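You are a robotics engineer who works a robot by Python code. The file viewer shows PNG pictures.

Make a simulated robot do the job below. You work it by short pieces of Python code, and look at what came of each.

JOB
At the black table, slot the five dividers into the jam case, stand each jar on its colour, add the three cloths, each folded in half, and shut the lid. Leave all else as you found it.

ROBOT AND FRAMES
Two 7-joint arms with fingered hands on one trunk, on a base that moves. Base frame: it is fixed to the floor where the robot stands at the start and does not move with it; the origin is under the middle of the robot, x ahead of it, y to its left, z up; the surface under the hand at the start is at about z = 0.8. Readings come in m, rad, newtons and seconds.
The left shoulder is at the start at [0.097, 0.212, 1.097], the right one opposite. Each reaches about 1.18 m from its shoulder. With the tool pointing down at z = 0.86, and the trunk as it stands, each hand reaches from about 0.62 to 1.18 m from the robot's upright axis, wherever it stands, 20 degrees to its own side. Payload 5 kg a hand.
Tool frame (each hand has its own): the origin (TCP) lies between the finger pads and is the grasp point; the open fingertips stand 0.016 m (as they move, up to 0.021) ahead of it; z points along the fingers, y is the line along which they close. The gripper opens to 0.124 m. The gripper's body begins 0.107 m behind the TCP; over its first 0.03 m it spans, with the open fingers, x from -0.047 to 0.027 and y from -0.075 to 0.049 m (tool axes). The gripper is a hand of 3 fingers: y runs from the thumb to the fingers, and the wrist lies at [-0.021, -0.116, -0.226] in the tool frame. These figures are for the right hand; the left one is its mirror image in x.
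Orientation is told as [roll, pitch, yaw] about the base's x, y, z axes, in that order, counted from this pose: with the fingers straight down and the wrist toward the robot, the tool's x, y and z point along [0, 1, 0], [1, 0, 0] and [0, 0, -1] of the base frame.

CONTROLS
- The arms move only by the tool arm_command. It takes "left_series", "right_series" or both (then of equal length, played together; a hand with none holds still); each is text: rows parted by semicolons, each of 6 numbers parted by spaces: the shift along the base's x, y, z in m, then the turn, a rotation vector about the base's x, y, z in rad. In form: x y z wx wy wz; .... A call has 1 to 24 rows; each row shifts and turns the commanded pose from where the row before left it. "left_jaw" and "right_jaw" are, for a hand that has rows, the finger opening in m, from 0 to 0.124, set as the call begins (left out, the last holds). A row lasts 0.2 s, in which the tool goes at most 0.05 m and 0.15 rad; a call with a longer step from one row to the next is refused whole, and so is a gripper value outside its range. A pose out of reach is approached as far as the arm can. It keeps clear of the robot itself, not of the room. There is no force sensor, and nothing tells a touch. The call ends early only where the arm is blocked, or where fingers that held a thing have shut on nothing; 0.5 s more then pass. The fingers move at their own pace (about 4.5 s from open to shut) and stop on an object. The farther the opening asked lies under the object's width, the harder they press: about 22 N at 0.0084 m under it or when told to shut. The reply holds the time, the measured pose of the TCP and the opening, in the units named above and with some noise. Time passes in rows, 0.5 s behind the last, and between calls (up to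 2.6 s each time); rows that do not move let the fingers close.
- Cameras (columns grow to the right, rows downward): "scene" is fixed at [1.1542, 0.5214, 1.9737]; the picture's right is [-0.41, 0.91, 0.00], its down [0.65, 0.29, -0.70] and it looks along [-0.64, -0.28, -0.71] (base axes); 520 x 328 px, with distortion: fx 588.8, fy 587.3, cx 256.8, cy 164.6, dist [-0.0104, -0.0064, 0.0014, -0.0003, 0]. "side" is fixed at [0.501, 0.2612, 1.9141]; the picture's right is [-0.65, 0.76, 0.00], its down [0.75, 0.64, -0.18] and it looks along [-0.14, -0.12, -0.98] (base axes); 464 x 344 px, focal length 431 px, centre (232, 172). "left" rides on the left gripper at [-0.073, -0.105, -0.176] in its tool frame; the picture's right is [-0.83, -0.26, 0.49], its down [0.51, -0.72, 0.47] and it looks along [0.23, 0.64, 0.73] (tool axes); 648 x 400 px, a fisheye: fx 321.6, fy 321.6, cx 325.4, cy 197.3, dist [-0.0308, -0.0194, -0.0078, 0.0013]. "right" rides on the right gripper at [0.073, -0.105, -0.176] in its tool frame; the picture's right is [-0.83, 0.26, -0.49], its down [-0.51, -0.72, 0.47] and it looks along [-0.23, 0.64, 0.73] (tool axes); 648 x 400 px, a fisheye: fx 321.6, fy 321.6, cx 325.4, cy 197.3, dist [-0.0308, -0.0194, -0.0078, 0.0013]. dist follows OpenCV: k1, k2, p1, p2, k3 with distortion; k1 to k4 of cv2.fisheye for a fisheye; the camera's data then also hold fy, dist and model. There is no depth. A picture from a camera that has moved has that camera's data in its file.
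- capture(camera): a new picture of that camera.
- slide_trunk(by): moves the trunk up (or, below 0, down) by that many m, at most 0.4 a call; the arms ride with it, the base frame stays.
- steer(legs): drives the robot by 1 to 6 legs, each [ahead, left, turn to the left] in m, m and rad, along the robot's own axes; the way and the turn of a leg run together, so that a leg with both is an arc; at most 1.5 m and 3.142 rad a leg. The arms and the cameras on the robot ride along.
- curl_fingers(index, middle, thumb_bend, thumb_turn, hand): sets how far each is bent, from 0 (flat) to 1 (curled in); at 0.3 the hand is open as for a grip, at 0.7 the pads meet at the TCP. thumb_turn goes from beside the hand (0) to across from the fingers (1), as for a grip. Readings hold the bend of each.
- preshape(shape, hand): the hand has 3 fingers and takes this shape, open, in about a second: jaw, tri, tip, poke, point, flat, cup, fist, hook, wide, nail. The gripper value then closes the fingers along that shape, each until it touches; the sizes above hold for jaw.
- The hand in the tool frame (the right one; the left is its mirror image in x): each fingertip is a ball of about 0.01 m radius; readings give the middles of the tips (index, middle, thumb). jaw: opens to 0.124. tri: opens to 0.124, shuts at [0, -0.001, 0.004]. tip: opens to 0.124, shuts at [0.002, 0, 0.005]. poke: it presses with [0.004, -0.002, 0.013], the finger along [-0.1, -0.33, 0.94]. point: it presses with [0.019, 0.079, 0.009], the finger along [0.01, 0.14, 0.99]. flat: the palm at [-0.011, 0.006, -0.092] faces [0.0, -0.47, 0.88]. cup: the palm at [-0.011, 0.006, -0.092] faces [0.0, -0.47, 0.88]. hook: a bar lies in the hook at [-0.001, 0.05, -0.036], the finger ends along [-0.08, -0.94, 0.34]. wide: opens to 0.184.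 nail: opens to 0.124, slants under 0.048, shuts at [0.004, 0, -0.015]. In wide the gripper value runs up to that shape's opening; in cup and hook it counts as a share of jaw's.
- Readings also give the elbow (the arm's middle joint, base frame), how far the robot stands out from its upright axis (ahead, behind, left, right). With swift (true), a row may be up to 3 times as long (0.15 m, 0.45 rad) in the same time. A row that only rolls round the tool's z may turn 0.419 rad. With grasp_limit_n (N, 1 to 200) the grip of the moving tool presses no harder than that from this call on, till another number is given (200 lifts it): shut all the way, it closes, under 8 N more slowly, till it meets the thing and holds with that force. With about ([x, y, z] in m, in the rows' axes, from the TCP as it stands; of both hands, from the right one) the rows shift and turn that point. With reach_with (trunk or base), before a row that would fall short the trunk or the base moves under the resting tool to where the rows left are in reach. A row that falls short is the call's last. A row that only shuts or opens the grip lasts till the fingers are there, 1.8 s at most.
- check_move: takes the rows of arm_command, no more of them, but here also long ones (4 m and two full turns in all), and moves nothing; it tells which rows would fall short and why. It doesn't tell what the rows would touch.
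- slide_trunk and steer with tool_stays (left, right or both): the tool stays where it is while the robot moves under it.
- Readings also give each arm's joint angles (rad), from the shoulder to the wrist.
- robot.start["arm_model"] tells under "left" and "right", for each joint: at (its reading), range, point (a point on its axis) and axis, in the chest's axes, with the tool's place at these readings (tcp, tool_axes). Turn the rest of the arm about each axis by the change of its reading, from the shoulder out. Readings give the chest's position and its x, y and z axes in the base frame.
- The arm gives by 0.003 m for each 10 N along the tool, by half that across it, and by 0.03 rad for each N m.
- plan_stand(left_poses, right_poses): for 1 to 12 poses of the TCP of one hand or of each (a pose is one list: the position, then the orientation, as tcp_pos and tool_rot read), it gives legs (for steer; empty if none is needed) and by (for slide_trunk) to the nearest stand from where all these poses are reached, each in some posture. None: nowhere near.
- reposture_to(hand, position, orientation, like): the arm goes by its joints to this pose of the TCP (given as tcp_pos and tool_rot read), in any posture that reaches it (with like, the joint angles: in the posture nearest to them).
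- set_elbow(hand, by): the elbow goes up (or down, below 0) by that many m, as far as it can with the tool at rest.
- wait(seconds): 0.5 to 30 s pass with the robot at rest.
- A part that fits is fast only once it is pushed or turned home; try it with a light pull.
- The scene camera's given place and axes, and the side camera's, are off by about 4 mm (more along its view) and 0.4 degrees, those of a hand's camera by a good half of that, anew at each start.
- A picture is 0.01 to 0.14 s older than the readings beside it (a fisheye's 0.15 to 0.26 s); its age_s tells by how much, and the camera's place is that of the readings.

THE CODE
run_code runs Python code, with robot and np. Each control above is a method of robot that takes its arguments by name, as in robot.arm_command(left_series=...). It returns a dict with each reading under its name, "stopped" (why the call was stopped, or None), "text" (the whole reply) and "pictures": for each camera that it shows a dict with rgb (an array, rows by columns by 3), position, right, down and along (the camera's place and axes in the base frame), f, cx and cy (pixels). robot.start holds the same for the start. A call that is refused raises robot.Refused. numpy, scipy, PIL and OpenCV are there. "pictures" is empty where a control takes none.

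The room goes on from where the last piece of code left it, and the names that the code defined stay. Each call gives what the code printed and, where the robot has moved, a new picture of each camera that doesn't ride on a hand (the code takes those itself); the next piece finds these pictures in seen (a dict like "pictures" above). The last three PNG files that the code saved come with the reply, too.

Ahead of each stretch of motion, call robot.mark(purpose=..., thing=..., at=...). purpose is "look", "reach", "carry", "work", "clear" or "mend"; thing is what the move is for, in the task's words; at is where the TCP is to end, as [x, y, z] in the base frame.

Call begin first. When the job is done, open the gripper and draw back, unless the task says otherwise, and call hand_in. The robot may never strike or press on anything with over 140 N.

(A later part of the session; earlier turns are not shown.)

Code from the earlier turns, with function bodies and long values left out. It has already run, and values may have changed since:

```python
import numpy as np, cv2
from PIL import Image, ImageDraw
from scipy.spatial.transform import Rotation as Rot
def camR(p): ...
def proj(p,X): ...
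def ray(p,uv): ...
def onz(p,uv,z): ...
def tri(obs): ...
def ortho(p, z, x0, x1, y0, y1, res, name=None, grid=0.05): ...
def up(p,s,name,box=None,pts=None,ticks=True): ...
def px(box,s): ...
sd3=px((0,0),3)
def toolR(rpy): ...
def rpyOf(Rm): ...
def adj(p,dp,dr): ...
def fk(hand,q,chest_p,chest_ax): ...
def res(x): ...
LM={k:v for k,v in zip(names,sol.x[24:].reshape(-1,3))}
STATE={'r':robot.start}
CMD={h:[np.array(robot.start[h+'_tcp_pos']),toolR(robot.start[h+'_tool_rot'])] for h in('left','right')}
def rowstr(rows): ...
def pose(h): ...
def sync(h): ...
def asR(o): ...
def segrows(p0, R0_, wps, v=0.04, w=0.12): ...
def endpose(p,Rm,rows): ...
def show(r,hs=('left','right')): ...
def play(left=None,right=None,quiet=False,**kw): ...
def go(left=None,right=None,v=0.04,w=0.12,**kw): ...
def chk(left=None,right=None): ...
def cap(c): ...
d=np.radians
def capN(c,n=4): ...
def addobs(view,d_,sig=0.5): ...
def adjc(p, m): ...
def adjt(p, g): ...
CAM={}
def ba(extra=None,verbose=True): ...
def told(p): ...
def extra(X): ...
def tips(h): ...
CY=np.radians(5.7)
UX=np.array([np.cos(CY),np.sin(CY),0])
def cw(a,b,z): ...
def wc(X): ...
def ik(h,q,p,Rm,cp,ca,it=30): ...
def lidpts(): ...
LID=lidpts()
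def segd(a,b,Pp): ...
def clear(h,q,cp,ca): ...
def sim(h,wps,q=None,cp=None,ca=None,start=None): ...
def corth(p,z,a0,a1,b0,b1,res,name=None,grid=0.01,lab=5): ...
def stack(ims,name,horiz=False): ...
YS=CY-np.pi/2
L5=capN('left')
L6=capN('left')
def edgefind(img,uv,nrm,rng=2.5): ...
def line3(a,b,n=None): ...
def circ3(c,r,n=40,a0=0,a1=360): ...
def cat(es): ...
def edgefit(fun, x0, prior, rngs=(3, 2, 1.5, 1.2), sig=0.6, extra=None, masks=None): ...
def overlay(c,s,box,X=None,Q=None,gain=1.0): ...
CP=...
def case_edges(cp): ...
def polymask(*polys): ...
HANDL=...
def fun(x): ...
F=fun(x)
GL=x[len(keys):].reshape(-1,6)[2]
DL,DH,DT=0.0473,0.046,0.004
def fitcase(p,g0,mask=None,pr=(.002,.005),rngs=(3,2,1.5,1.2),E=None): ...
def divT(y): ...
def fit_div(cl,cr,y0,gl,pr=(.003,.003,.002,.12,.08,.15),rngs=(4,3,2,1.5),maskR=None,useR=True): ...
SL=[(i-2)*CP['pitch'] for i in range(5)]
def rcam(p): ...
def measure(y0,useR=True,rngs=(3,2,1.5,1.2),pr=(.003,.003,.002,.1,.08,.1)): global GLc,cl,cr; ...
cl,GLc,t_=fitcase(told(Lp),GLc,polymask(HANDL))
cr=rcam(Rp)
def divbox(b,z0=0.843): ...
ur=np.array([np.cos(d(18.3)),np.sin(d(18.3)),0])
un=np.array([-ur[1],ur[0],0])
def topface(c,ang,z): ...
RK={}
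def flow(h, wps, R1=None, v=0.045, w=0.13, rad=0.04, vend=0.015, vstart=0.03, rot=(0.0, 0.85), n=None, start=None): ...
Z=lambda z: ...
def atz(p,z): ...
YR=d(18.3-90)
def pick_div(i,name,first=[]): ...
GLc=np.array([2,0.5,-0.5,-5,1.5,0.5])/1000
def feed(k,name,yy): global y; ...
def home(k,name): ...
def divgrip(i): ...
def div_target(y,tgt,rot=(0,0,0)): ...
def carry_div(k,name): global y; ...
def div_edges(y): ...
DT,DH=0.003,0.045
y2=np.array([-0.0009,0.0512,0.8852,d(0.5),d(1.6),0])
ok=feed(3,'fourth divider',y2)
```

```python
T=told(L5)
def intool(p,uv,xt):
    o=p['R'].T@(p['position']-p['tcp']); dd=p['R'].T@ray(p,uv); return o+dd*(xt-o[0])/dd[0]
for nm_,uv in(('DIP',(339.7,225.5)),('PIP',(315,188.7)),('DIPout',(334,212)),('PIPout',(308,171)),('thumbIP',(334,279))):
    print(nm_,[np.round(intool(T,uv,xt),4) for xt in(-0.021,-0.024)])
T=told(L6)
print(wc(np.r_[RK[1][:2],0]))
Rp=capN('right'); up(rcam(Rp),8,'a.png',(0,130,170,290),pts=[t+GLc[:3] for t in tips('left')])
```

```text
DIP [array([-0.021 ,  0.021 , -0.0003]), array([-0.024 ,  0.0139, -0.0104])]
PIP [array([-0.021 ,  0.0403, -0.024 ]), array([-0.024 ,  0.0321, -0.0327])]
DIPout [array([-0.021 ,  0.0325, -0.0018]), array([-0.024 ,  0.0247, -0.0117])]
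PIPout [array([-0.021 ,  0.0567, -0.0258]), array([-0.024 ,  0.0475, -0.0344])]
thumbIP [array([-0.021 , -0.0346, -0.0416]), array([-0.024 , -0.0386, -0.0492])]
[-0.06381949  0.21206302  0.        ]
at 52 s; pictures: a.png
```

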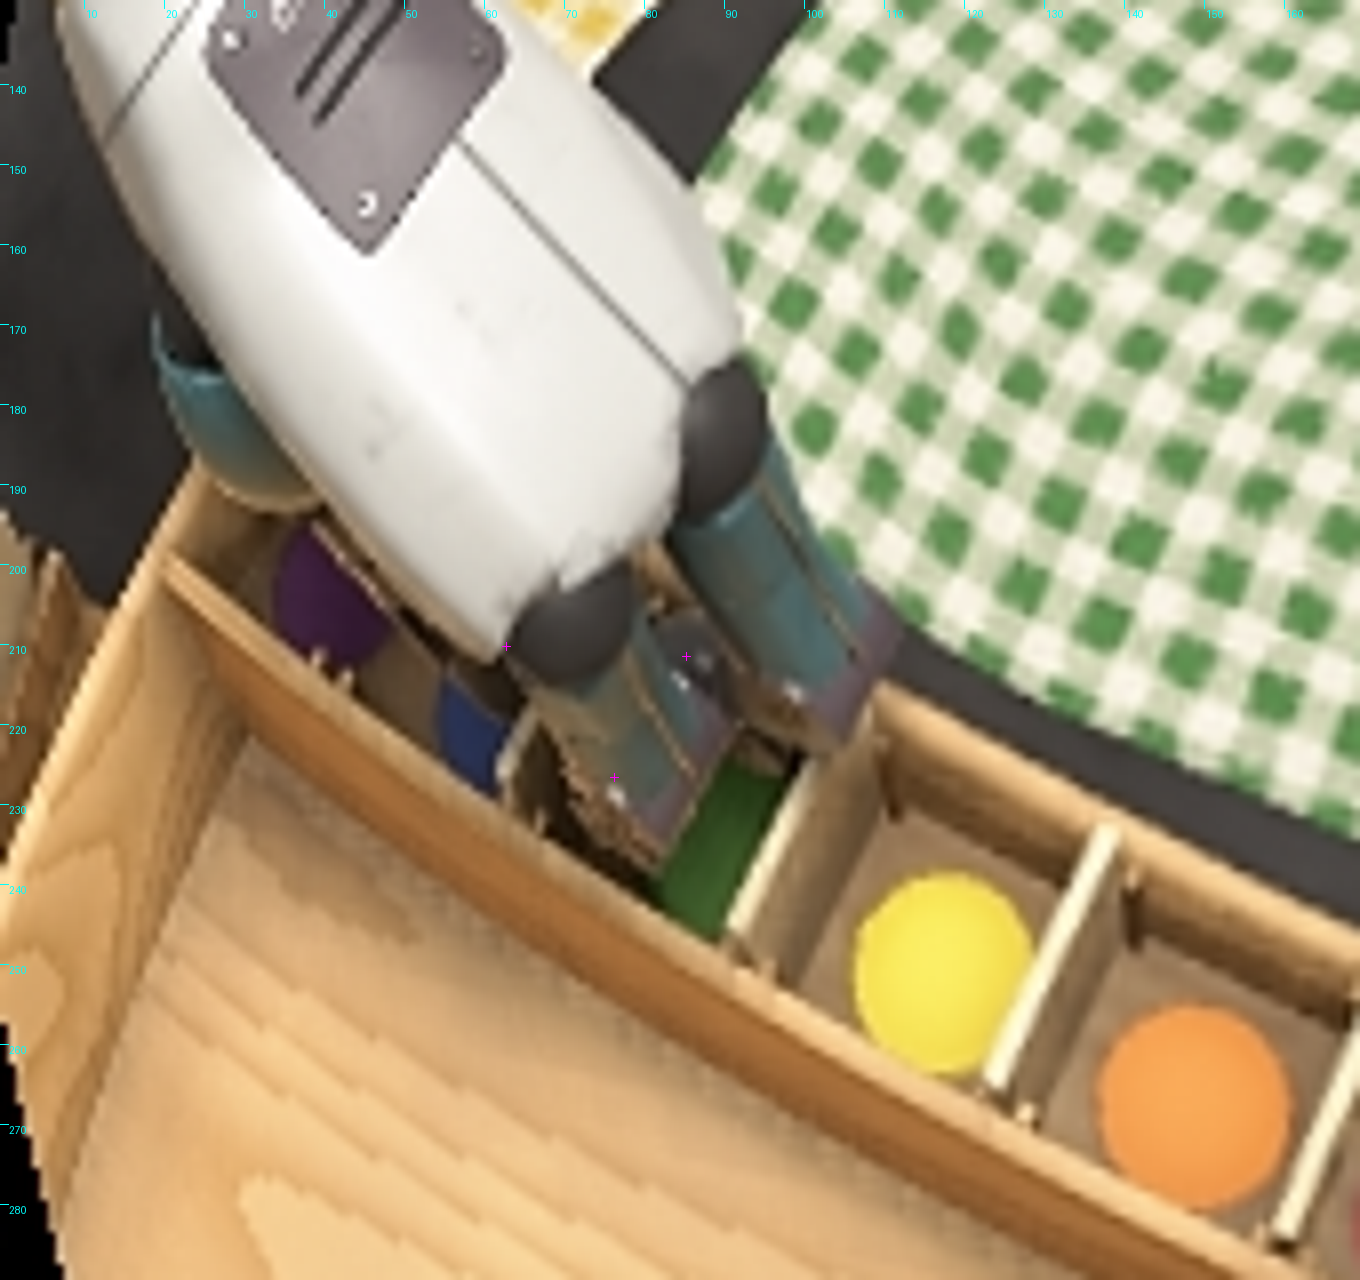

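```python
Rt=Rot.from_rotvec(-d(9)*ur).as_matrix()@toolR([0,0,YR])
g=np.r_[RK[1][:2],0.8495]+0.0042*un+0.0005*ur
robot.mark(purpose='reach',thing='fifth divider',at=list(g))
r=play(left=flow('left',[atz(CMD['left'][0],0.935),atz(g,0.935),g],Rt,vend=0.008,rot=(0.2,0.7),rad=0.03))
if abs(pose('left')[0][2]-g[2])<0.003:
    r=play(left=[np.zeros(6)],left_jaw=0.0,grasp_limit_n=7); print(r['left_fingertips'],r['left_bend'])
    k=4
    t=cw(0.0015,SL[k]+0.0036,0.925)-np.array([0.002,0.0,0.0]); p=CMD['left'][0]
    robot.mark(purpose='carry',thing='fifth divider',at=list(t))
    rows=segrows(*CMD['left'],[(p+Z(0.006),None,1),(p+Z(0.02),None,1)]); s=endpose(*CMD['left'],rows)
    rows+=flow('left',[atz(p,0.94),atz(t,0.94),t],Rot.from_rotvec(-d(9)*UX).as_matrix()@toolR([0,0,YS]),vend=0.01,vstart=0.022,rot=(0.2,0.85),rad=0.025,start=s)
    r=play(left=rows)
    y=measure([0.001,SL[k],0.884,0,0,0],rngs=(5,4,3,2,1.5,1.2),pr=(.003,.005,.002,.15,.08,.1))
```

```text
t 54.2 stopped None
left [0.601, 0.4227, 0.849] [0.0, -0.159, -1.253] gap 0.0115 elbow [0.149, 0.6888, 1.0988] q [-0.611, 1.607, 1.133, 1.885, 2.272, -1.031, -1.147]
  err [ 0.2  0.1 -0.5] [-0.002 -0.001 -0.002]
t 55.5 stopped None
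left [0.6008, 0.4226, 0.8491] [0.001, -0.159, -1.253] gap 0.0 elbow [0.149, 0.6888, 1.0988] q [-0.611, 1.607, 1.133, 1.885, 2.271, -1.031, -1.147]
  err [ 0.  -0.  -0.4] [-0.002 -0.002 -0.001]
[[-0.0074, 0.0087, 0.0055], [0.0159, 0.0098, 0.0053], [0.0003, -0.011, 0.0041]] [0.7, 0.7, 0.7, 1.0]
t 57.7 stopped None
left [0.6753, 0.3183, 0.9237] [-0.004, -0.156, -1.468] gap 0.0 elbow [0.2789, 0.653, 1.145] q [-0.623, 1.904, 1.237, 1.766, 2.384, -1.114, -1.147]
  err [-0.   0.3 -1.3] [0.001 0.004 0.003]
[[-0.0084, 0.0091, 0.0051], [0.0156, 0.0092, 0.0049], [0.0003, -0.011, 0.0041]] 0.0
gl [ 1.8  0.7 -0.3  4.8  2.7  0.2] gr [-0.  -0.7  0.2 -0.5 -0.5 -0.4]
div a,b,z mm [  1.2 102.9 885.4] rot deg [-1.7  0.4  0.8] sd [0.2 0.3 0.3] [0.4 0.5 1.2] tipres [0.3 0.9]
at 58 s; pictures: scene, side, a.png
```

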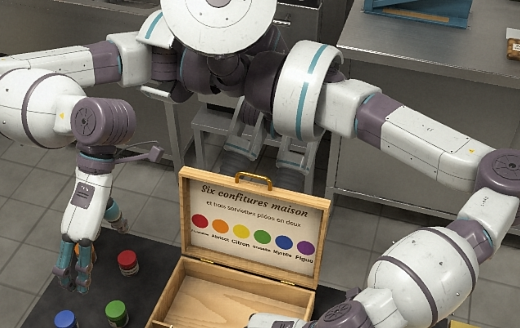

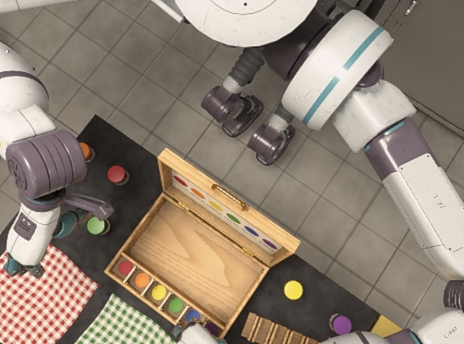

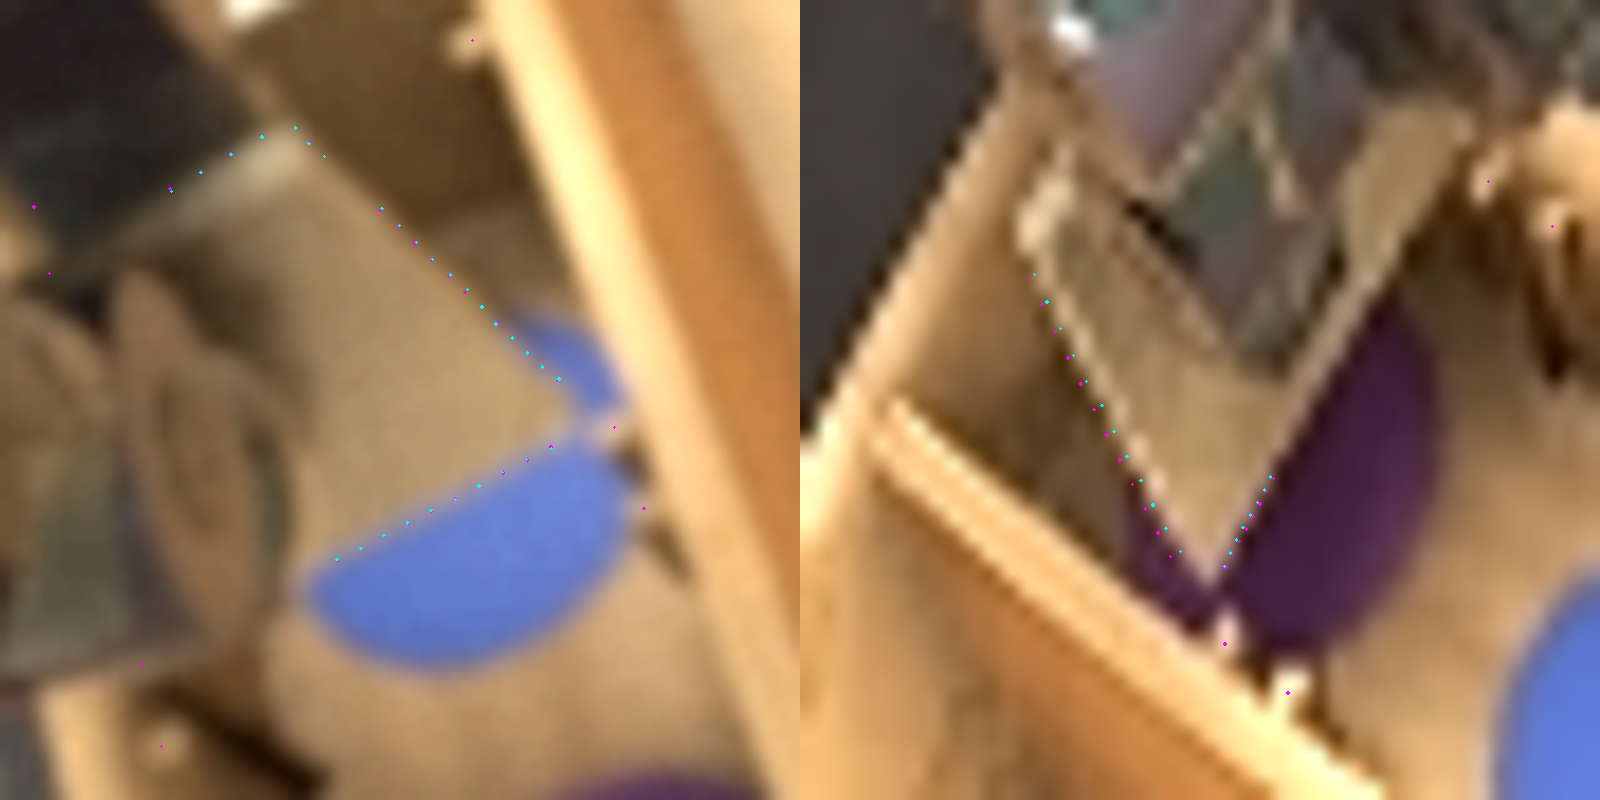

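```python
def home(k,name,dz=0.026):
    p,Rm=CMD['left']
    r=go(left=[(p-Z(0.020),None,3),(p-Z(dz),None,2)]); print(r['left_fingertips'])
    ez=pose('left')[0][2]-CMD['left'][0][2]
    if ez>0.004: print('HIGH'); return False
    robot.mark(purpose='clear',thing=name,at=list(p+Z(0.03)))
    r=play(left=[np.zeros(6)],left_jaw=0.013,quiet=True); print(r['left_fingertips'],r['left_finger_gap']); return True
y2=y.copy(); y2[3:]*=0.7; y2[1]-=0.0002
ok=feed(4,'fifth divider',y2)
if ok: print(home(4,'fifth divider'))
```

```text
t 59.0 stopped None
left [0.6749, 0.3156, 0.9058] [0.007, -0.132, -1.476] gap 0.0 elbow [0.282, 0.6521, 1.1439] q [-0.634, 1.909, 1.22, 1.78, 2.356, -1.089, -1.155]
  err [ 0.   0.3 -0.8] [ 0.004 -0.001  0.005]
[[-0.0084, 0.0091, 0.0051], [0.0156, 0.0092, 0.0049], [0.0003, -0.011, 0.0041]] 0.0
gl [ 2.3  0.5 -0.1  4.   2.6  1.3] gr [-0.2 -0.2  0.2  0.2 -0.2 -0.2]
div a,b,z mm [  1.  101.2 866.7] rot deg [1.3 0.5 0.8] sd [0.3 0.4 0.3] [0.4 0.5 1.3] tipres [0.5 1.3]
ez -0.0007637972964857909 df 0.0
t 60.3 stopped None
left [0.6749, 0.3156, 0.883] [0.008, -0.135, -1.477] gap 0.0 elbow [0.2827, 0.6519, 1.135] q [-0.67, 1.908, 1.22, 1.782, 2.349, -1.063, -1.18]
  err [0.  0.3 2.4] [ 0.001 -0.003  0.005]
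[[-0.0087, 0.0082, 0.0055], [0.0156, 0.0092, 0.0049], [0.0003, -0.011, 0.0041]]
[[-0.0098, 0.0163, 0.005], [0.016, 0.0175, 0.0054], [0.0008, -0.018, 0.0039]] 0.0115
True
at 62 s; pictures: scene, side, a.png
```

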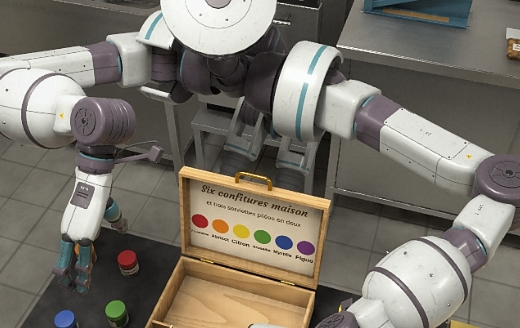

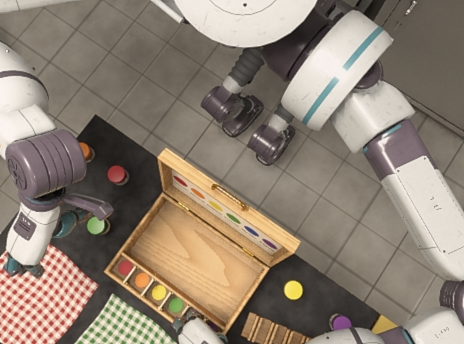

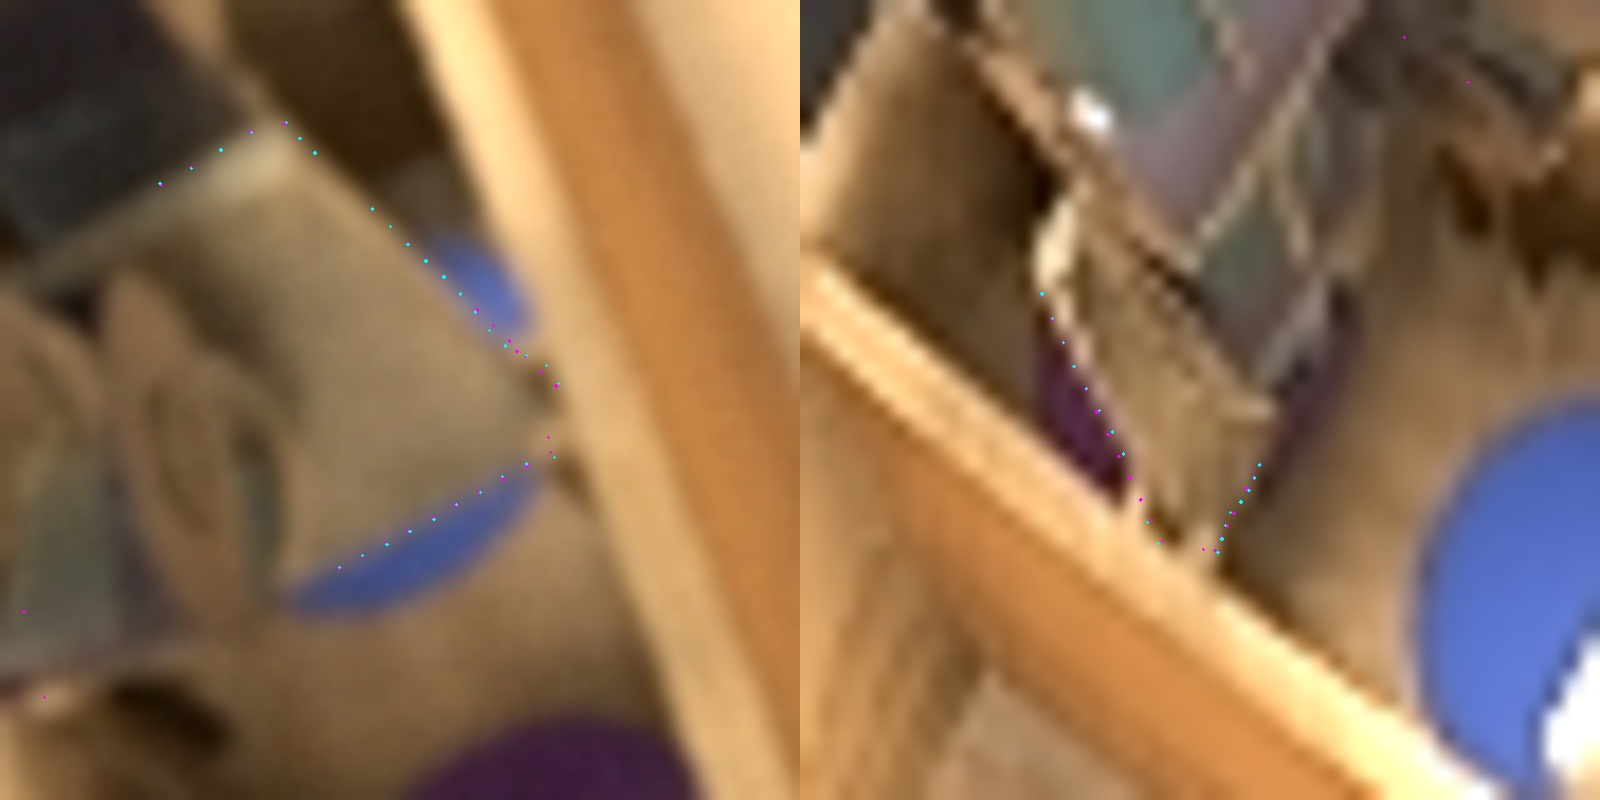

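```python
Dn=dict(F[1][0],rgb=capN('side',8)['rgb']); Sn=dict(CAM['S'],rgb=capN('scene',8)['rgb'])
cL6=fitcase(told(L6),GL,polymask(HANDL))[0]
J0={k[2:]:LM[k] for k in LM if k.startswith('j_')}
J0['orange']=tri([(cL6,(789/2-.5,106/2-.5)),(Dn,sd3(243,455))])[0]; print(J0['orange']); J0['orange']=onz(cL6,(789/2-.5,106/2-.5),0.8495)
vw={'yellow':[Dn,Sn,F[3][0],F[4][0]],'purple':[Dn,F[3][0],F[4][0]],'red':[Dn,Sn,cL6],'green':[Sn,cL6,F[0][0]],'blue':[Sn,cL6],'orange':[cL6]}
JAR={}; ims=[]
for k,vs in vw.items():
    x,sd_,tg=edgefit(lambda x:[(v_,circ3(x[:3],x[3],48)) for v_ in vs],np.r_[J0[k][:2],0.8495,0.021],np.array([.003,.003,.002 if len(vs)>2 else .0003,.002 if len(vs)>2 else .0005]),rngs=(2,1.5,1.2))
    JAR[k]=x[:3]; print(k,np.round(x,4),np.round(wc(x[:3]),3))
    v_=vs[-1]; u,v=proj(v_,x[:3]).astype(int); ims.append(overlay(v_,4.3,(u-30,v-30,u+30,v+35),circ3(x[:3],x[3],48)[0]))
stack(ims,'a.png',True)
cell={k:cw(0.0007,(i-2.5)*CP['pitch'],0.891) for i,k in enumerate(('red','orange','yellow','green','blue','purple'))}
def jw(k,yaw): return [(atz(JAR[k],0.96),[0,0,d(yaw)]),(atz(JAR[k],0.848),None),(atz(JAR[k],0.96),None),(atz(cell[k],0.96),[0,0,CY]),(cell[k],None),(atz(cell[k],0.96),None)]
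wl=[(atz(CMD['left'][0],0.94),None)]+jw('purple',-20)+jw('yellow',-25)
sim('left',wl); chk(left=wl)
wr=jw('green',6)+jw('blue',6)+jw('red',40)+jw('orange',30)
sim('right',wr); chk(right=wr[:12]); chk(right=wr[12:]);
```

```text
[ 0.56200117 -0.19069335  0.85381006]
yellow [0.4741 0.429  0.849  0.0216] [-0.19   0.235  0.849]
purple [0.461  0.5675 0.8487 0.0209] [-0.189  0.374  0.849]
red [ 0.5467 -0.0857  0.8509  0.0213] [-0.169 -0.284  0.851]
green [ 0.6716 -0.0353  0.8504  0.021 ] [-0.039 -0.246  0.85 ]
blue [ 0.7362 -0.1224  0.8499  0.021 ] [ 0.016 -0.339  0.85 ]
orange [ 0.5622 -0.1977  0.8495  0.0214] [-0.164 -0.397  0.85 ]
[0.675 0.315 0.94 ] e0.000 elb [0.28 0.65 1.15] q [-0.6   1.91  1.25  1.77  2.37 -1.14 -1.12] up 0.171 fore 0.135 wr 0.200 cam 0.157 hand 0.174
[0.461 0.568 0.96 ] e0.000 elb [-0.04  0.66  1.01] q [-0.43  1.14  1.45  2.16  1.7  -1.35 -0.16] up 0.192 fore 0.144 wr 0.153 cam 0.122 hand 0.113
[0.461 0.568 0.848] e0.000 elb [-0.08  0.65  0.99] q [-0.48  1.07  1.24  2.18  1.58 -1.13 -0.24] up 0.257 fore 0.227 wr 0.213 cam 0.182 hand 0.174
[0.461 0.568 0.96 ] e0.000 elb [-0.05  0.66  1.01] q [-0.43  1.14  1.45  2.16  1.7  -1.34 -0.17] up 0.257 fore 0.227 wr 0.213 cam 0.182 hand 0.174
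[0.674 0.339 0.96 ] e0.000 elb [0.25 0.66 1.15] q [-0.53  1.84  1.32  2.18  1.2  -1.28  1.04] up 0.189 fore 0.062 wr 0.074 cam 0.045 hand 0.093
[0.674 0.339 0.891] e0.000 elb [0.25 0.67 1.13] q [-0.62  1.83  1.26  2.21  1.07 -1.19  1.1 ] up 0.189 fore 0.036 wr 0.069 cam 0.110 hand 0.108
[0.674 0.339 0.96 ] e0.000 elb [0.25 0.66 1.15] q [-0.53  1.84  1.32  2.18  1.2  -1.28  1.04] up 0.189 fore 0.045 wr 0.078 cam 0.117 hand 0.115
[0.474 0.429 0.96 ] e0.000 elb [0.   0.68 1.04] q [-0.44  1.26  1.41  2.38  1.65 -1.26  0.1 ] up 0.208 fore 0.056 wr 0.048 cam 0.017 hand 0.044
[0.474 0.429 0.848] e0.000 elb [-0.03  0.67  1.03] q [-0.54  1.2   1.2   2.4   1.45 -1.04  0.06] up 0.257 fore 0.096 wr 0.079 cam 0.064 hand 0.036
[0.474 0.429 0.96 ] e0.000 elb [0.   0.68 1.04] q [-0.44  1.26  1.42  2.38  1.65 -1.26  0.1 ] up 0.257 fore 0.096 wr 0.079 cam 0.064 hand 0.039
[0.689 0.189 0.96 ] e0.000 elb [0.37 0.59 1.2 ] q [-0.55  2.15  1.33  2.2   1.17 -1.36  1.36] up 0.121 fore 0.020 wr 0.014 cam 0.015 hand 0.026
[0.689 0.189 0.891] e0.000 elb [0.38 0.59 1.17] q [-0.64  2.15  1.27  2.22  1.03 -1.3   1.43] up 0.113 fore -0.005 wr 0.069 cam 0.110 hand 0.108
[0.689 0.189 0.96 ] e0.000 elb [0.37 0.59 1.2 ] q [-0.55  2.15  1.33  2.2   1.17 -1.35  1.36] up 0.117 fore 0.010 wr 0.077 cam 0.116 hand 0.114
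every row is in reach
left fingertips at the last pose, as now bent (base frame): [[0.706, 0.182, 0.954], [0.705, 0.207, 0.954], [0.672, 0.187, 0.955]]
[ 0.672 -0.035  0.96 ] e0.000 elb [ 0.48 -0.5   1.14] q [ 2.29  0.72 -1.46  2.18  1.1  -1.53  1.34] up 0.324 fore 0.105 wr 0.105 cam 0.086 hand 0.124
[ 0.672 -0.035  0.848] e0.000 elb [ 0.48 -0.5   1.08] q [ 2.15  0.73 -1.57  2.2   0.89 -1.44  1.41] up 0.337 fore 0.078 wr 0.078 cam 0.065 hand 0.109
[ 0.672 -0.035  0.96 ] e0.000 elb [ 0.48 -0.5   1.14] q [ 2.29  0.72 -1.46  2.18  1.1  -1.52  1.34] up 0.337 fore 0.082 wr 0.082 cam 0.071 hand 0.114
[0.684 0.239 0.96 ] e0.000 elb [ 0.57 -0.24  1.15] q [ 2.31  0.12 -1.5   1.77  1.06 -1.61  1.52] up 0.201 fore 0.053 wr 0.075 cam 0.090 hand 0.098
[0.684 0.239 0.891] e0.000 elb [ 0.58 -0.24  1.12] q [ 2.24  0.13 -1.57  1.79  0.97 -1.56  1.57] up 0.200 fore 0.034 wr 0.069 cam 0.110 hand 0.108
[0.684 0.239 0.96 ] e0.000 elb [ 0.57 -0.24  1.15] q [ 2.31  0.12 -1.5   1.77  1.06 -1.61  1.52] up 0.201 fore 0.041 wr 0.077 cam 0.116 hand 0.114
[ 0.736 -0.122  0.96 ] e0.000 elb [ 0.43 -0.55  1.13] q [ 2.28  0.86 -1.46  2.06  1.12 -1.4   1.12] up 0.225 fore 0.060 wr 0.095 cam 0.125 hand 0.123
[ 0.736 -0.122  0.848] e0.000 elb [ 0.43 -0.56  1.08] q [ 2.14  0.87 -1.55  2.08  0.94 -1.29  1.19] up 0.350 fore 0.186 wr 0.186 cam 0.156 hand 0.215
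[ 0.736 -0.122  0.96 ] e0.000 elb [ 0.43 -0.55  1.13] q [ 2.28  0.86 -1.47  2.06  1.12 -1.4   1.12] up 0.350 fore 0.189 wr 0.189 cam 0.161 hand 0.219
[0.679 0.289 0.96 ] e0.000 elb [ 0.57 -0.19  1.16] q [ 2.32  0.02 -1.5   1.68  1.06 -1.61  1.53] up 0.167 fore 0.050 wr 0.093 cam 0.123 hand 0.121
[0.679 0.289 0.891] e0.000 elb [ 0.58 -0.19  1.12] q [ 2.25  0.02 -1.58  1.7   0.98 -1.56  1.58] up 0.165 fore 0.032 wr 0.069 cam 0.110 hand 0.108
[0.679 0.289 0.96 ] e0.000 elb [ 0.57 -0.19  1.16] q [ 2.32  0.02 -1.51  1.68  1.06 -1.61  1.53] up 0.166 fore 0.039 wr 0.077 cam 0.117 hand 0.114
[ 0.547 -0.086  0.96 ] e0.000 elb [ 0.37 -0.6   1.12] q [ 2.25  1.03 -1.37  2.44  1.34 -1.23  0.77] up 0.197 fore 0.040 wr 0.029 cam 0.015 hand 0.044
[ 0.547 -0.086  0.848] e0.000 elb [ 0.37 -0.61  1.06] q [ 2.07  1.04 -1.49  2.46  1.05 -1.13  0.81] up 0.355 fore 0.150 wr 0.132 cam 0.109 hand 0.089
[ 0.547 -0.086  0.96 ] e0.000 elb [ 0.37 -0.6   1.12] q [ 2.25  1.03 -1.37  2.44  1.34 -1.23  0.77] up 0.355 fore 0.150 wr 0.132 cam 0.109 hand 0.092
[0.699 0.088 0.96 ] e0.000 elb [ 0.54 -0.38  1.14] q [ 2.3   0.44 -1.48  1.98  1.07 -1.57  1.43] up 0.288 fore 0.072 wr 0.069 cam 0.032 hand 0.087
[0.699 0.088 0.891] e0.000 elb [ 0.54 -0.39  1.11] q [ 2.22  0.45 -1.55  2.    0.96 -1.52  1.47] up 0.288 fore 0.065 wr 0.069 cam 0.110 hand 0.108
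[0.699 0.088 0.96 ] e0.000 elb [ 0.54 -0.38  1.14] q [ 2.3   0.44 -1.48  1.98  1.07 -1.57  1.43] up 0.288 fore 0.073 wr 0.078 cam 0.117 hand 0.115
[ 0.562 -0.198  0.96 ] e0.000 elb [ 0.27 -0.66  1.11] q [ 2.25  1.28 -1.37  2.43  1.38 -1.21  0.68] up 0.307 fore 0.081 wr 0.081 cam 0.057 hand 0.100
[ 0.562 -0.198  0.848] e0.000 elb [ 0.26 -0.66  1.08] q [ 2.08  1.3  -1.5   2.45  1.1  -1.06  0.74] up 0.355 fore 0.247 wr 0.234 cam 0.198 hand 0.200
[ 0.562 -0.198  0.96 ] e0.000 elb [ 0.27 -0.66  1.11] q [ 2.25  1.28 -1.38  2.43  1.38 -1.21  0.68] up 0.355 fore 0.247 wr 0.234 cam 0.198 hand 0.201
[0.694 0.139 0.96 ] e0.000 elb [ 0.56 -0.34  1.15] q [ 2.31  0.33 -1.49  1.92  1.07 -1.59  1.47] up 0.262 fore 0.068 wr 0.066 cam 0.043 hand 0.086
[0.694 0.139 0.891] e0.000 elb [ 0.56 -0.34  1.11] q [ 2.23  0.34 -1.56  1.94  0.97 -1.54  1.51] up 0.262 fore 0.059 wr 0.069 cam 0.110 hand 0.108
[0.694 0.139 0.96 ] e0.000 elb [ 0.56 -0.34  1.15] q [ 2.31  0.33 -1.49  1.92  1.07 -1.58  1.47] up 0.262 fore 0.066 wr 0.077 cam 0.116 hand 0.114
every row is in reach
right fingertips at the last pose, as now bent (base frame): [[0.749, 0.305, 0.956], [0.753, 0.28, 0.955], [0.608, 0.282, 0.958]]
every row is in reach
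right fingertips at the last pose, as now bent (base frame): [[0.764, 0.154, 0.956], [0.768, 0.13, 0.955], [0.623, 0.131, 0.958]]
at 62 s; pictures: scene, side, a.png
```

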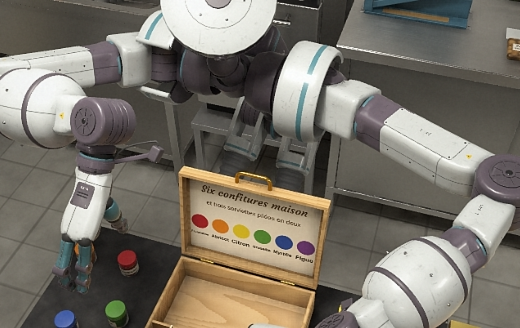

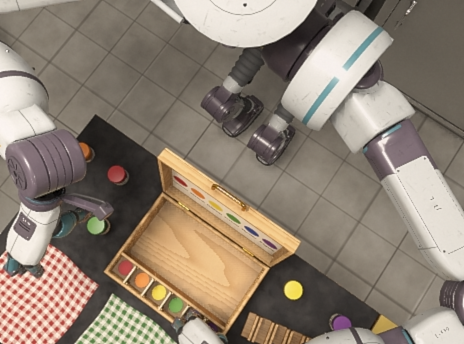

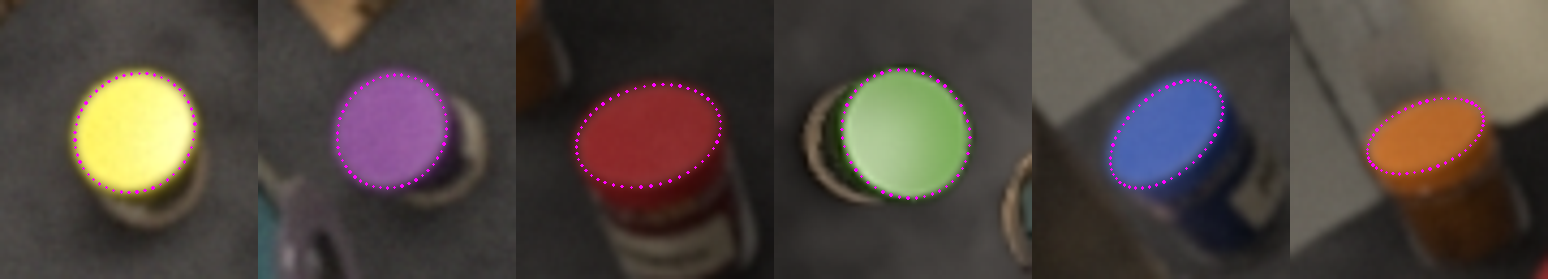

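```python
def armballs(h,q,cp,ca):
    t,Rc,pts,axs=fk(h,q,cp,ca); sx=1 if h=='right' else -1; B=[]
    def seg(a,b,r0,r1,n,tag):
        for s in np.linspace(0,1,n): B.append((a+s*(b-a),r0+s*(r1-r0),tag))
    seg(pts[1],pts[3],0.055,0.05,9,'up'); seg(pts[3]-0.02*axs[3],pts[3]+0.02*axs[3],0.06,0.06,2,'up')
    u=(pts[5]-pts[4])/np.linalg.norm(pts[5]-pts[4])
    seg(pts[3],pts[4],0.05,0.05,4,'fore'); seg(pts[4]+0.07*u,pts[4]+0.16*u,0.066,0.066,4,'fore'); seg(pts[4]+0.2*u,pts[5],0.045,0.045,4,'fore')
    seg(pts[5]-0.018*axs[5],pts[5]+0.018*axs[5],0.052,0.052,2,'wr'); seg(pts[5],pts[6]+0.02*axs[6]*np.sign(axs[6]@(t-pts[6])),0.04,0.04,3,'wr')
    W=lambda x,y,z:t+Rc@np.array([x*sx,y,z])
    seg(W(-0.015,-0.07,-0.165),W(-0.008,0.0,-0.095),0.036,0.036,4,'hand'); seg(W(0,-0.05,-0.11),W(0,-0.04,-0.045),0.026,0.018,4,'hand')
    seg(W(0.01,-0.09,-0.185),W(0.073,-0.108,-0.182),0.008,0.018,4,'cam')
    return B,pts
def clear(h,q,cp,ca):
    B,pts=armballs(h,q,cp,ca); o={}
    for c,r_,tag in B: o[tag]=min(o.get(tag,9),np.linalg.norm(LID-c,axis=1).min()-r_)
    return o,pts
def lidpts():
    out=[]
    for s in np.linspace(0,1,16):
        for t in np.linspace(0,1,22):
            for k in(0,1): out.append(cw(-0.2-0.043*s-0.026*k,-0.157+0.314*t,0.874+0.228*s-0.005*k))
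    for b in np.linspace(-0.04,0.04,5): out.append(cw(-0.26,b,1.128))
    return np.array(out)
LID=lidpts()
def drawarms(c,s=3):
    im=Image.fromarray(c['rgb']).resize((c['rgb'].shape[1]*s,c['rgb'].shape[0]*s),Image.BICUBIC); dd=ImageDraw.Draw(im); r=STATE['r']
    for h in('left','right'):
        for X,r_,tag in armballs(h,r[h+'_joint angles'],r['chest position'],r['chest axes'])[0]:
            u,v=(proj(c,X)+.5)*s; k=r_*c['f']/((X-c['position'])@c['along'])*s; dd.ellipse([u-k,v-k,u+k,v+k],outline=(255,0,255))
    for u,v in (proj(c,LID[::3])+.5)*s: dd.point((u,v),fill=(0,255,255))
    return im
drawarms(Sn).save('a.png'); drawarms(Dn).save('b.png')
print(onz(Sn,(337,46),0.9),onz(Sn,(520,72),0.9))
for yw in(5.7,-10,-20):
    sim('left',[(atz(cell['yellow'],0.96),[0,0,d(yw)]),(cell['yellow'],None)])
```

```text
[-0.39164376  0.11180019  0.9       ] [-0.48127802  0.66259998  0.9       ]
[0.689 0.189 0.96 ] e0.000 elb [0.36 0.58 1.26] q [-0.32  2.2   1.06  2.2   1.22 -1.21  1.42] up 0.147 fore 0.051 wr 0.080 hand 0.139 cam 0.088
[0.689 0.189 0.891] e0.000 elb [0.37 0.58 1.23] q [-0.42  2.21  1.    2.22  1.07 -1.17  1.51] up 0.133 fore 0.035 wr 0.060 hand 0.126 cam 0.110
[0.689 0.189 0.96 ] e0.000 elb [0.34 0.6  1.25] q [-0.31  2.15  1.03  2.18  1.28 -1.04  1.1 ] up 0.156 fore 0.060 wr 0.092 hand 0.146 cam 0.092
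[0.689 0.189 0.891] e0.000 elb [0.35 0.6  1.23] q [-0.41  2.15  0.98  2.2   1.12 -0.98  1.19] up 0.145 fore 0.035 wr 0.070 hand 0.133 cam 0.095
[0.689 0.189 0.96 ] e0.000 elb [0.33 0.6  1.24] q [-0.31  2.12  1.03  2.15  1.37 -0.94  0.87] up 0.160 fore 0.067 wr 0.101 hand 0.152 cam 0.095
[0.689 0.189 0.891] e0.000 elb [0.34 0.6  1.22] q [-0.4   2.12  0.98  2.17  1.2  -0.87  0.96] up 0.150 fore 0.040 wr 0.080 hand 0.139 cam 0.090
at 62 s; pictures: a.png, b.png
```

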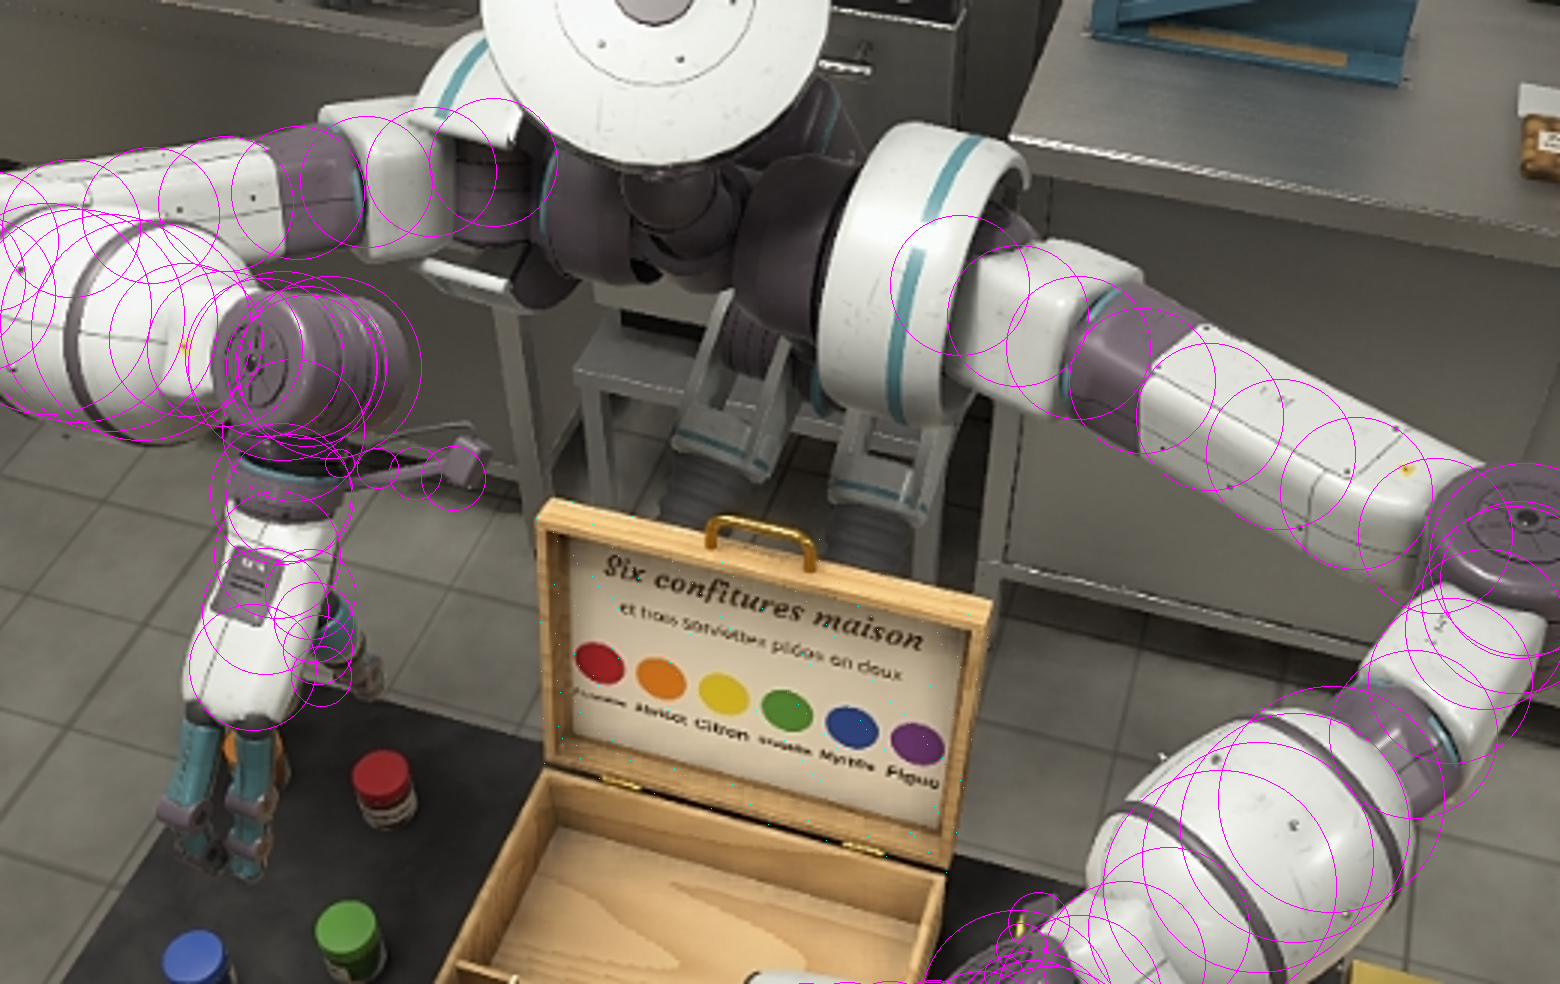

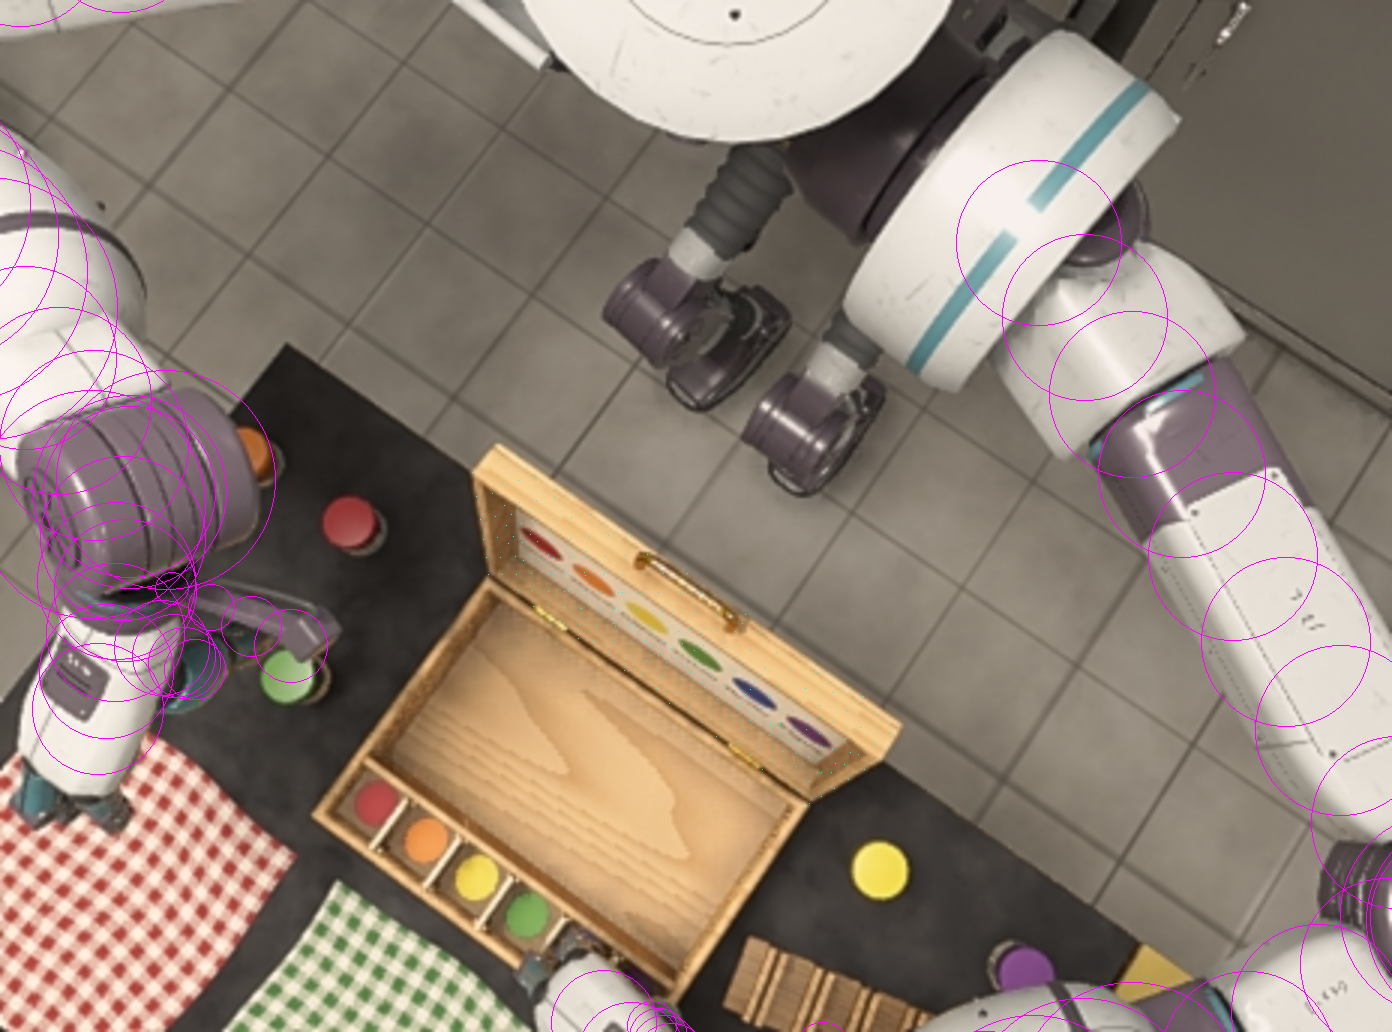

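```python
robot.mark(purpose='reach',thing='purple jar and red jar',at=list(atz(JAR['purple'],0.848)))
def tj(k,yaw,h,z):
    Rm=toolR([0,0,d(yaw)]); off=OFF[h]; return atz(JAR[k]-Rm@np.array([off[0],off[1],0]),z),Rm
OFF={'left':(0.0007,0.0028),'right':(-0.003,0.0)}
pl,Rl=tj('purple',-25,'left',0.90); pr,Rr_=tj('red',35,'right',0.90)
r=play(left=segrows(*CMD['left'],[(CMD['left'][0]+Z(0.035),None,2)]),right=[np.r_[-0.01,-0.02,-0.01,0,0,0.05],np.r_[-0.015,-0.03,-0.02,0,0,0.08]],right_jaw=0.064,quiet=True)
rl=flow('left',[atz(CMD['left'][0]+np.array([-0.02,0.04,0]),0.945),atz(pl,0.945),pl],Rl,rot=(0,0.9))
rr=flow('right',[atz(pr,0.97),pr],Rr_,n=len(rl))
r=play(left=rl,right=rr,left_jaw=0.064,grasp_limit_n=14)
print(r['left_fingertips'],r['right_fingertips'])
Lp=capN('left'); Rp=capN('right')
def fitjar(c,X0,mask=None,pz=0.0015,rngs=(5,3,2,1.5),a=(0,360)):
    x,sd_,tg=edgefit(lambda x:[(c,circ3(x[:3],0.0211,60,*a))],np.array(X0),np.array([.005,.005,pz]),rngs=rngs,masks=[mask])
    u,v=proj(c,x).astype(int); return x,overlay(c,6,(u-65,v-65,u+65,v+65),np.r_[circ3(x,0.0211,60,*a)[0],tips(c['name'])],tg[0][0][tg[0][2]],gain=1.3)
xl,i1=fitjar(told(Lp),JAR['purple']); xr,i2=fitjar(told(Rp),JAR['red']); stack([i1,i2],'a.png',True)
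print(np.round(xl,4),np.round(JAR['purple'],4),np.round(xr,4),np.round(JAR['red'],4))
```

```text
t 66.8 stopped None
left [0.4587, 0.569, 0.8997] [0.0, 0.0, -0.435] gap 0.0611 elbow [-0.0661, 0.655, 1.013] q [-0.513, 1.107, 1.367, 2.15, 1.709, -1.215, -0.319]
right [0.5448, -0.0832, 0.8997] [0.0, 0.0, 0.611] gap 0.0633 elbow [0.378, -0.6001, 1.083] q [2.126, 1.018, -1.412, 2.478, 1.131, -1.241, 0.913]
  err [ 0.5  0.9 -0.3] [-0.    -0.     0.001]
  err [-0.2  0.  -0.3] [ 0. -0.  0.]
[[-0.0096, 0.0418, 0.0046], [0.0157, 0.0418, 0.0047], [0.0008, -0.0436, 0.0035]] [[0.0078, 0.0414, 0.0052], [-0.0142, 0.0416, 0.0051], [0.0, -0.0429, 0.0037]]
[0.4619 0.5672 0.8498] [0.461  0.5675 0.8487] [ 0.5476 -0.0865  0.8486] [ 0.5467 -0.0857  0.8509]
at 67 s; pictures: scene, side, a.png
```

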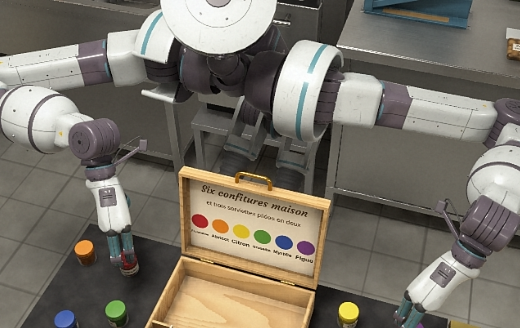

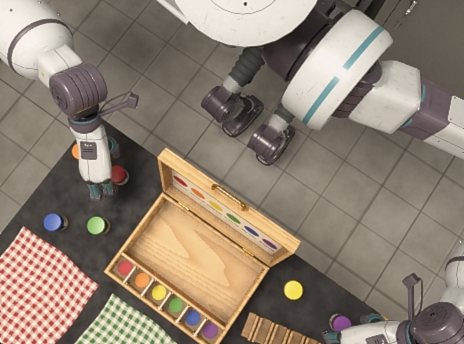

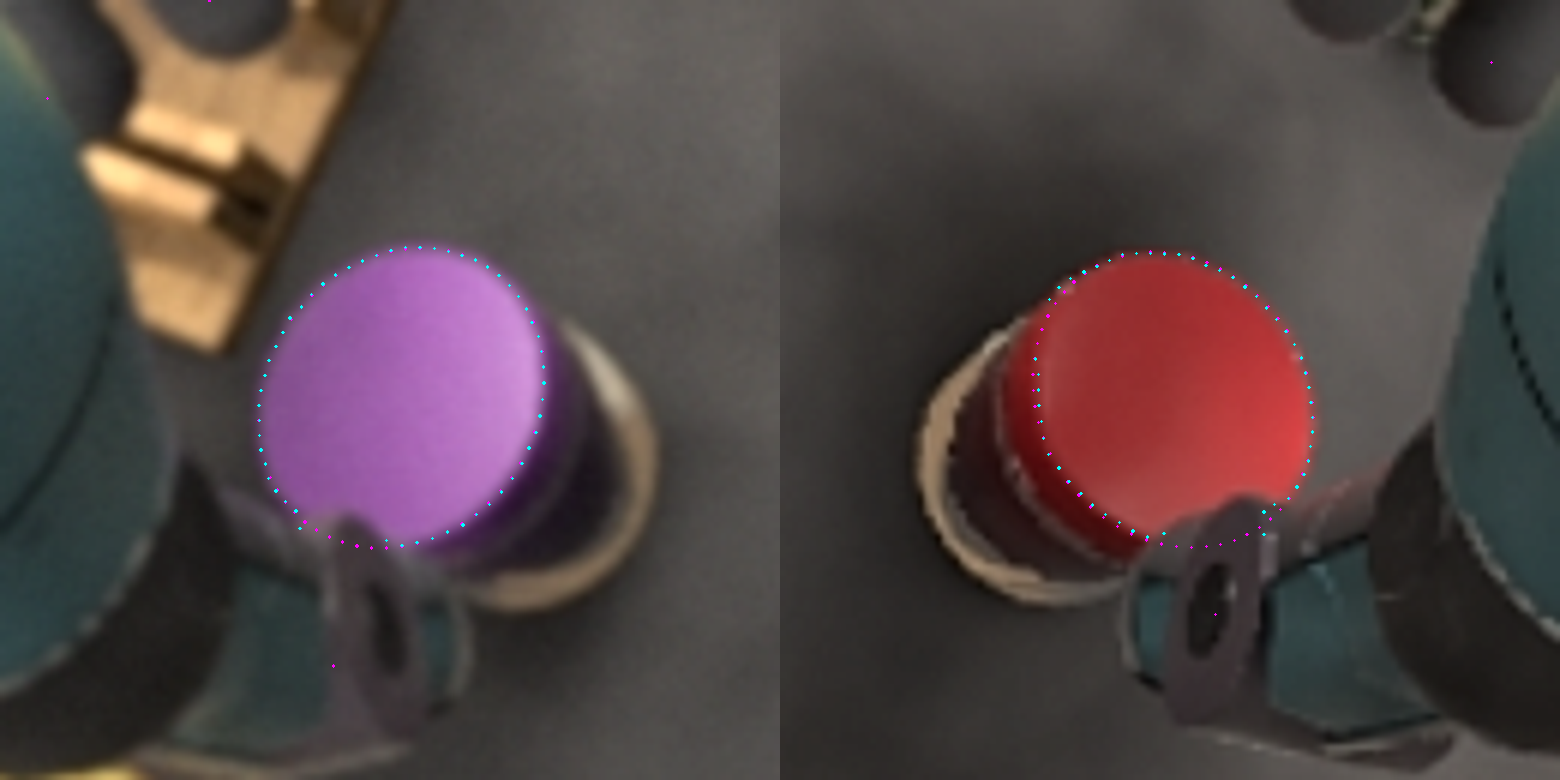

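```python
JAR['purple']=xl; JAR['red']=xr
pl,Rl=tj('purple',-25,'left',0.848); pr,Rr_=tj('red',35,'right',0.8472)
r=play(left=flow('left',[pl],vend=0.01,n=3),right=flow('right',[pr],vend=0.01,n=3))
r=play(left=[np.zeros(6)],right=[np.zeros(6)],left_jaw=0.03,right_jaw=0.03,grasp_limit_n=14)
print(r['left_fingertips'],r['right_fingertips'])
Lp=capN('left'); Rp=capN('right')
xl,i1=fitjar(told(Lp),JAR['purple']); xr,i2=fitjar(told(Rp),JAR['red']); stack([i1,i2],'a.png',True)
def intoolp(h,X): p,Rm=pose(h); return Rm.T@(X-p)
print(np.round(xl,4),np.round(xr,4),np.round(intoolp('left',xl),4),np.round(intoolp('right',xr),4))
```

```text
t 67.7 stopped None
left [0.4595, 0.5678, 0.8476] [0.0, -0.002, -0.437] gap 0.0611 elbow [-0.0749, 0.651, 1.007] q [-0.525, 1.086, 1.257, 2.15, 1.656, -1.117, -0.354]
right [0.5459, -0.0838, 0.8475] [0.0, 0.0, 0.611] gap 0.0633 elbow [0.3739, -0.6021, 1.0579] q [2.04, 1.023, -1.477, 2.477, 0.993, -1.192, 0.927]
  err [ 0.5  0.1 -0.4] [-0.001 -0.002 -0.001]
  err [0.  0.2 0.3] [ 0. -0.  0.]
t 69.2 stopped None
left [0.4594, 0.5678, 0.8474] [0.0, -0.002, -0.437] gap 0.037 elbow [-0.0749, 0.651, 1.007] q [-0.525, 1.084, 1.257, 2.15, 1.656, -1.117, -0.354]
right [0.5459, -0.0837, 0.8476] [0.0, 0.0, 0.611] gap 0.037 elbow [0.3739, -0.6021, 1.0579] q [2.04, 1.023, -1.477, 2.477, 0.991, -1.19, 0.927]
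  err [ 0.4  0.1 -0.6] [-0.001 -0.002 -0.001]
  err [0.  0.3 0.4] [ 0. -0.  0.]
[[-0.0082, 0.0278, 0.0046], [0.0155, 0.029, 0.0039], [0.0006, -0.0279, 0.0034]] [[0.0082, 0.0256, 0.0054], [-0.0167, 0.0282, 0.0054], [-0.0001, -0.0279, 0.0034]]
[0.4632 0.5659 0.8485] [ 0.5505 -0.0859  0.8484] [-0.      0.0043 -0.0011] [-0.0045  0.0025 -0.0008]
at 69 s; pictures: scene, side, a.png
```

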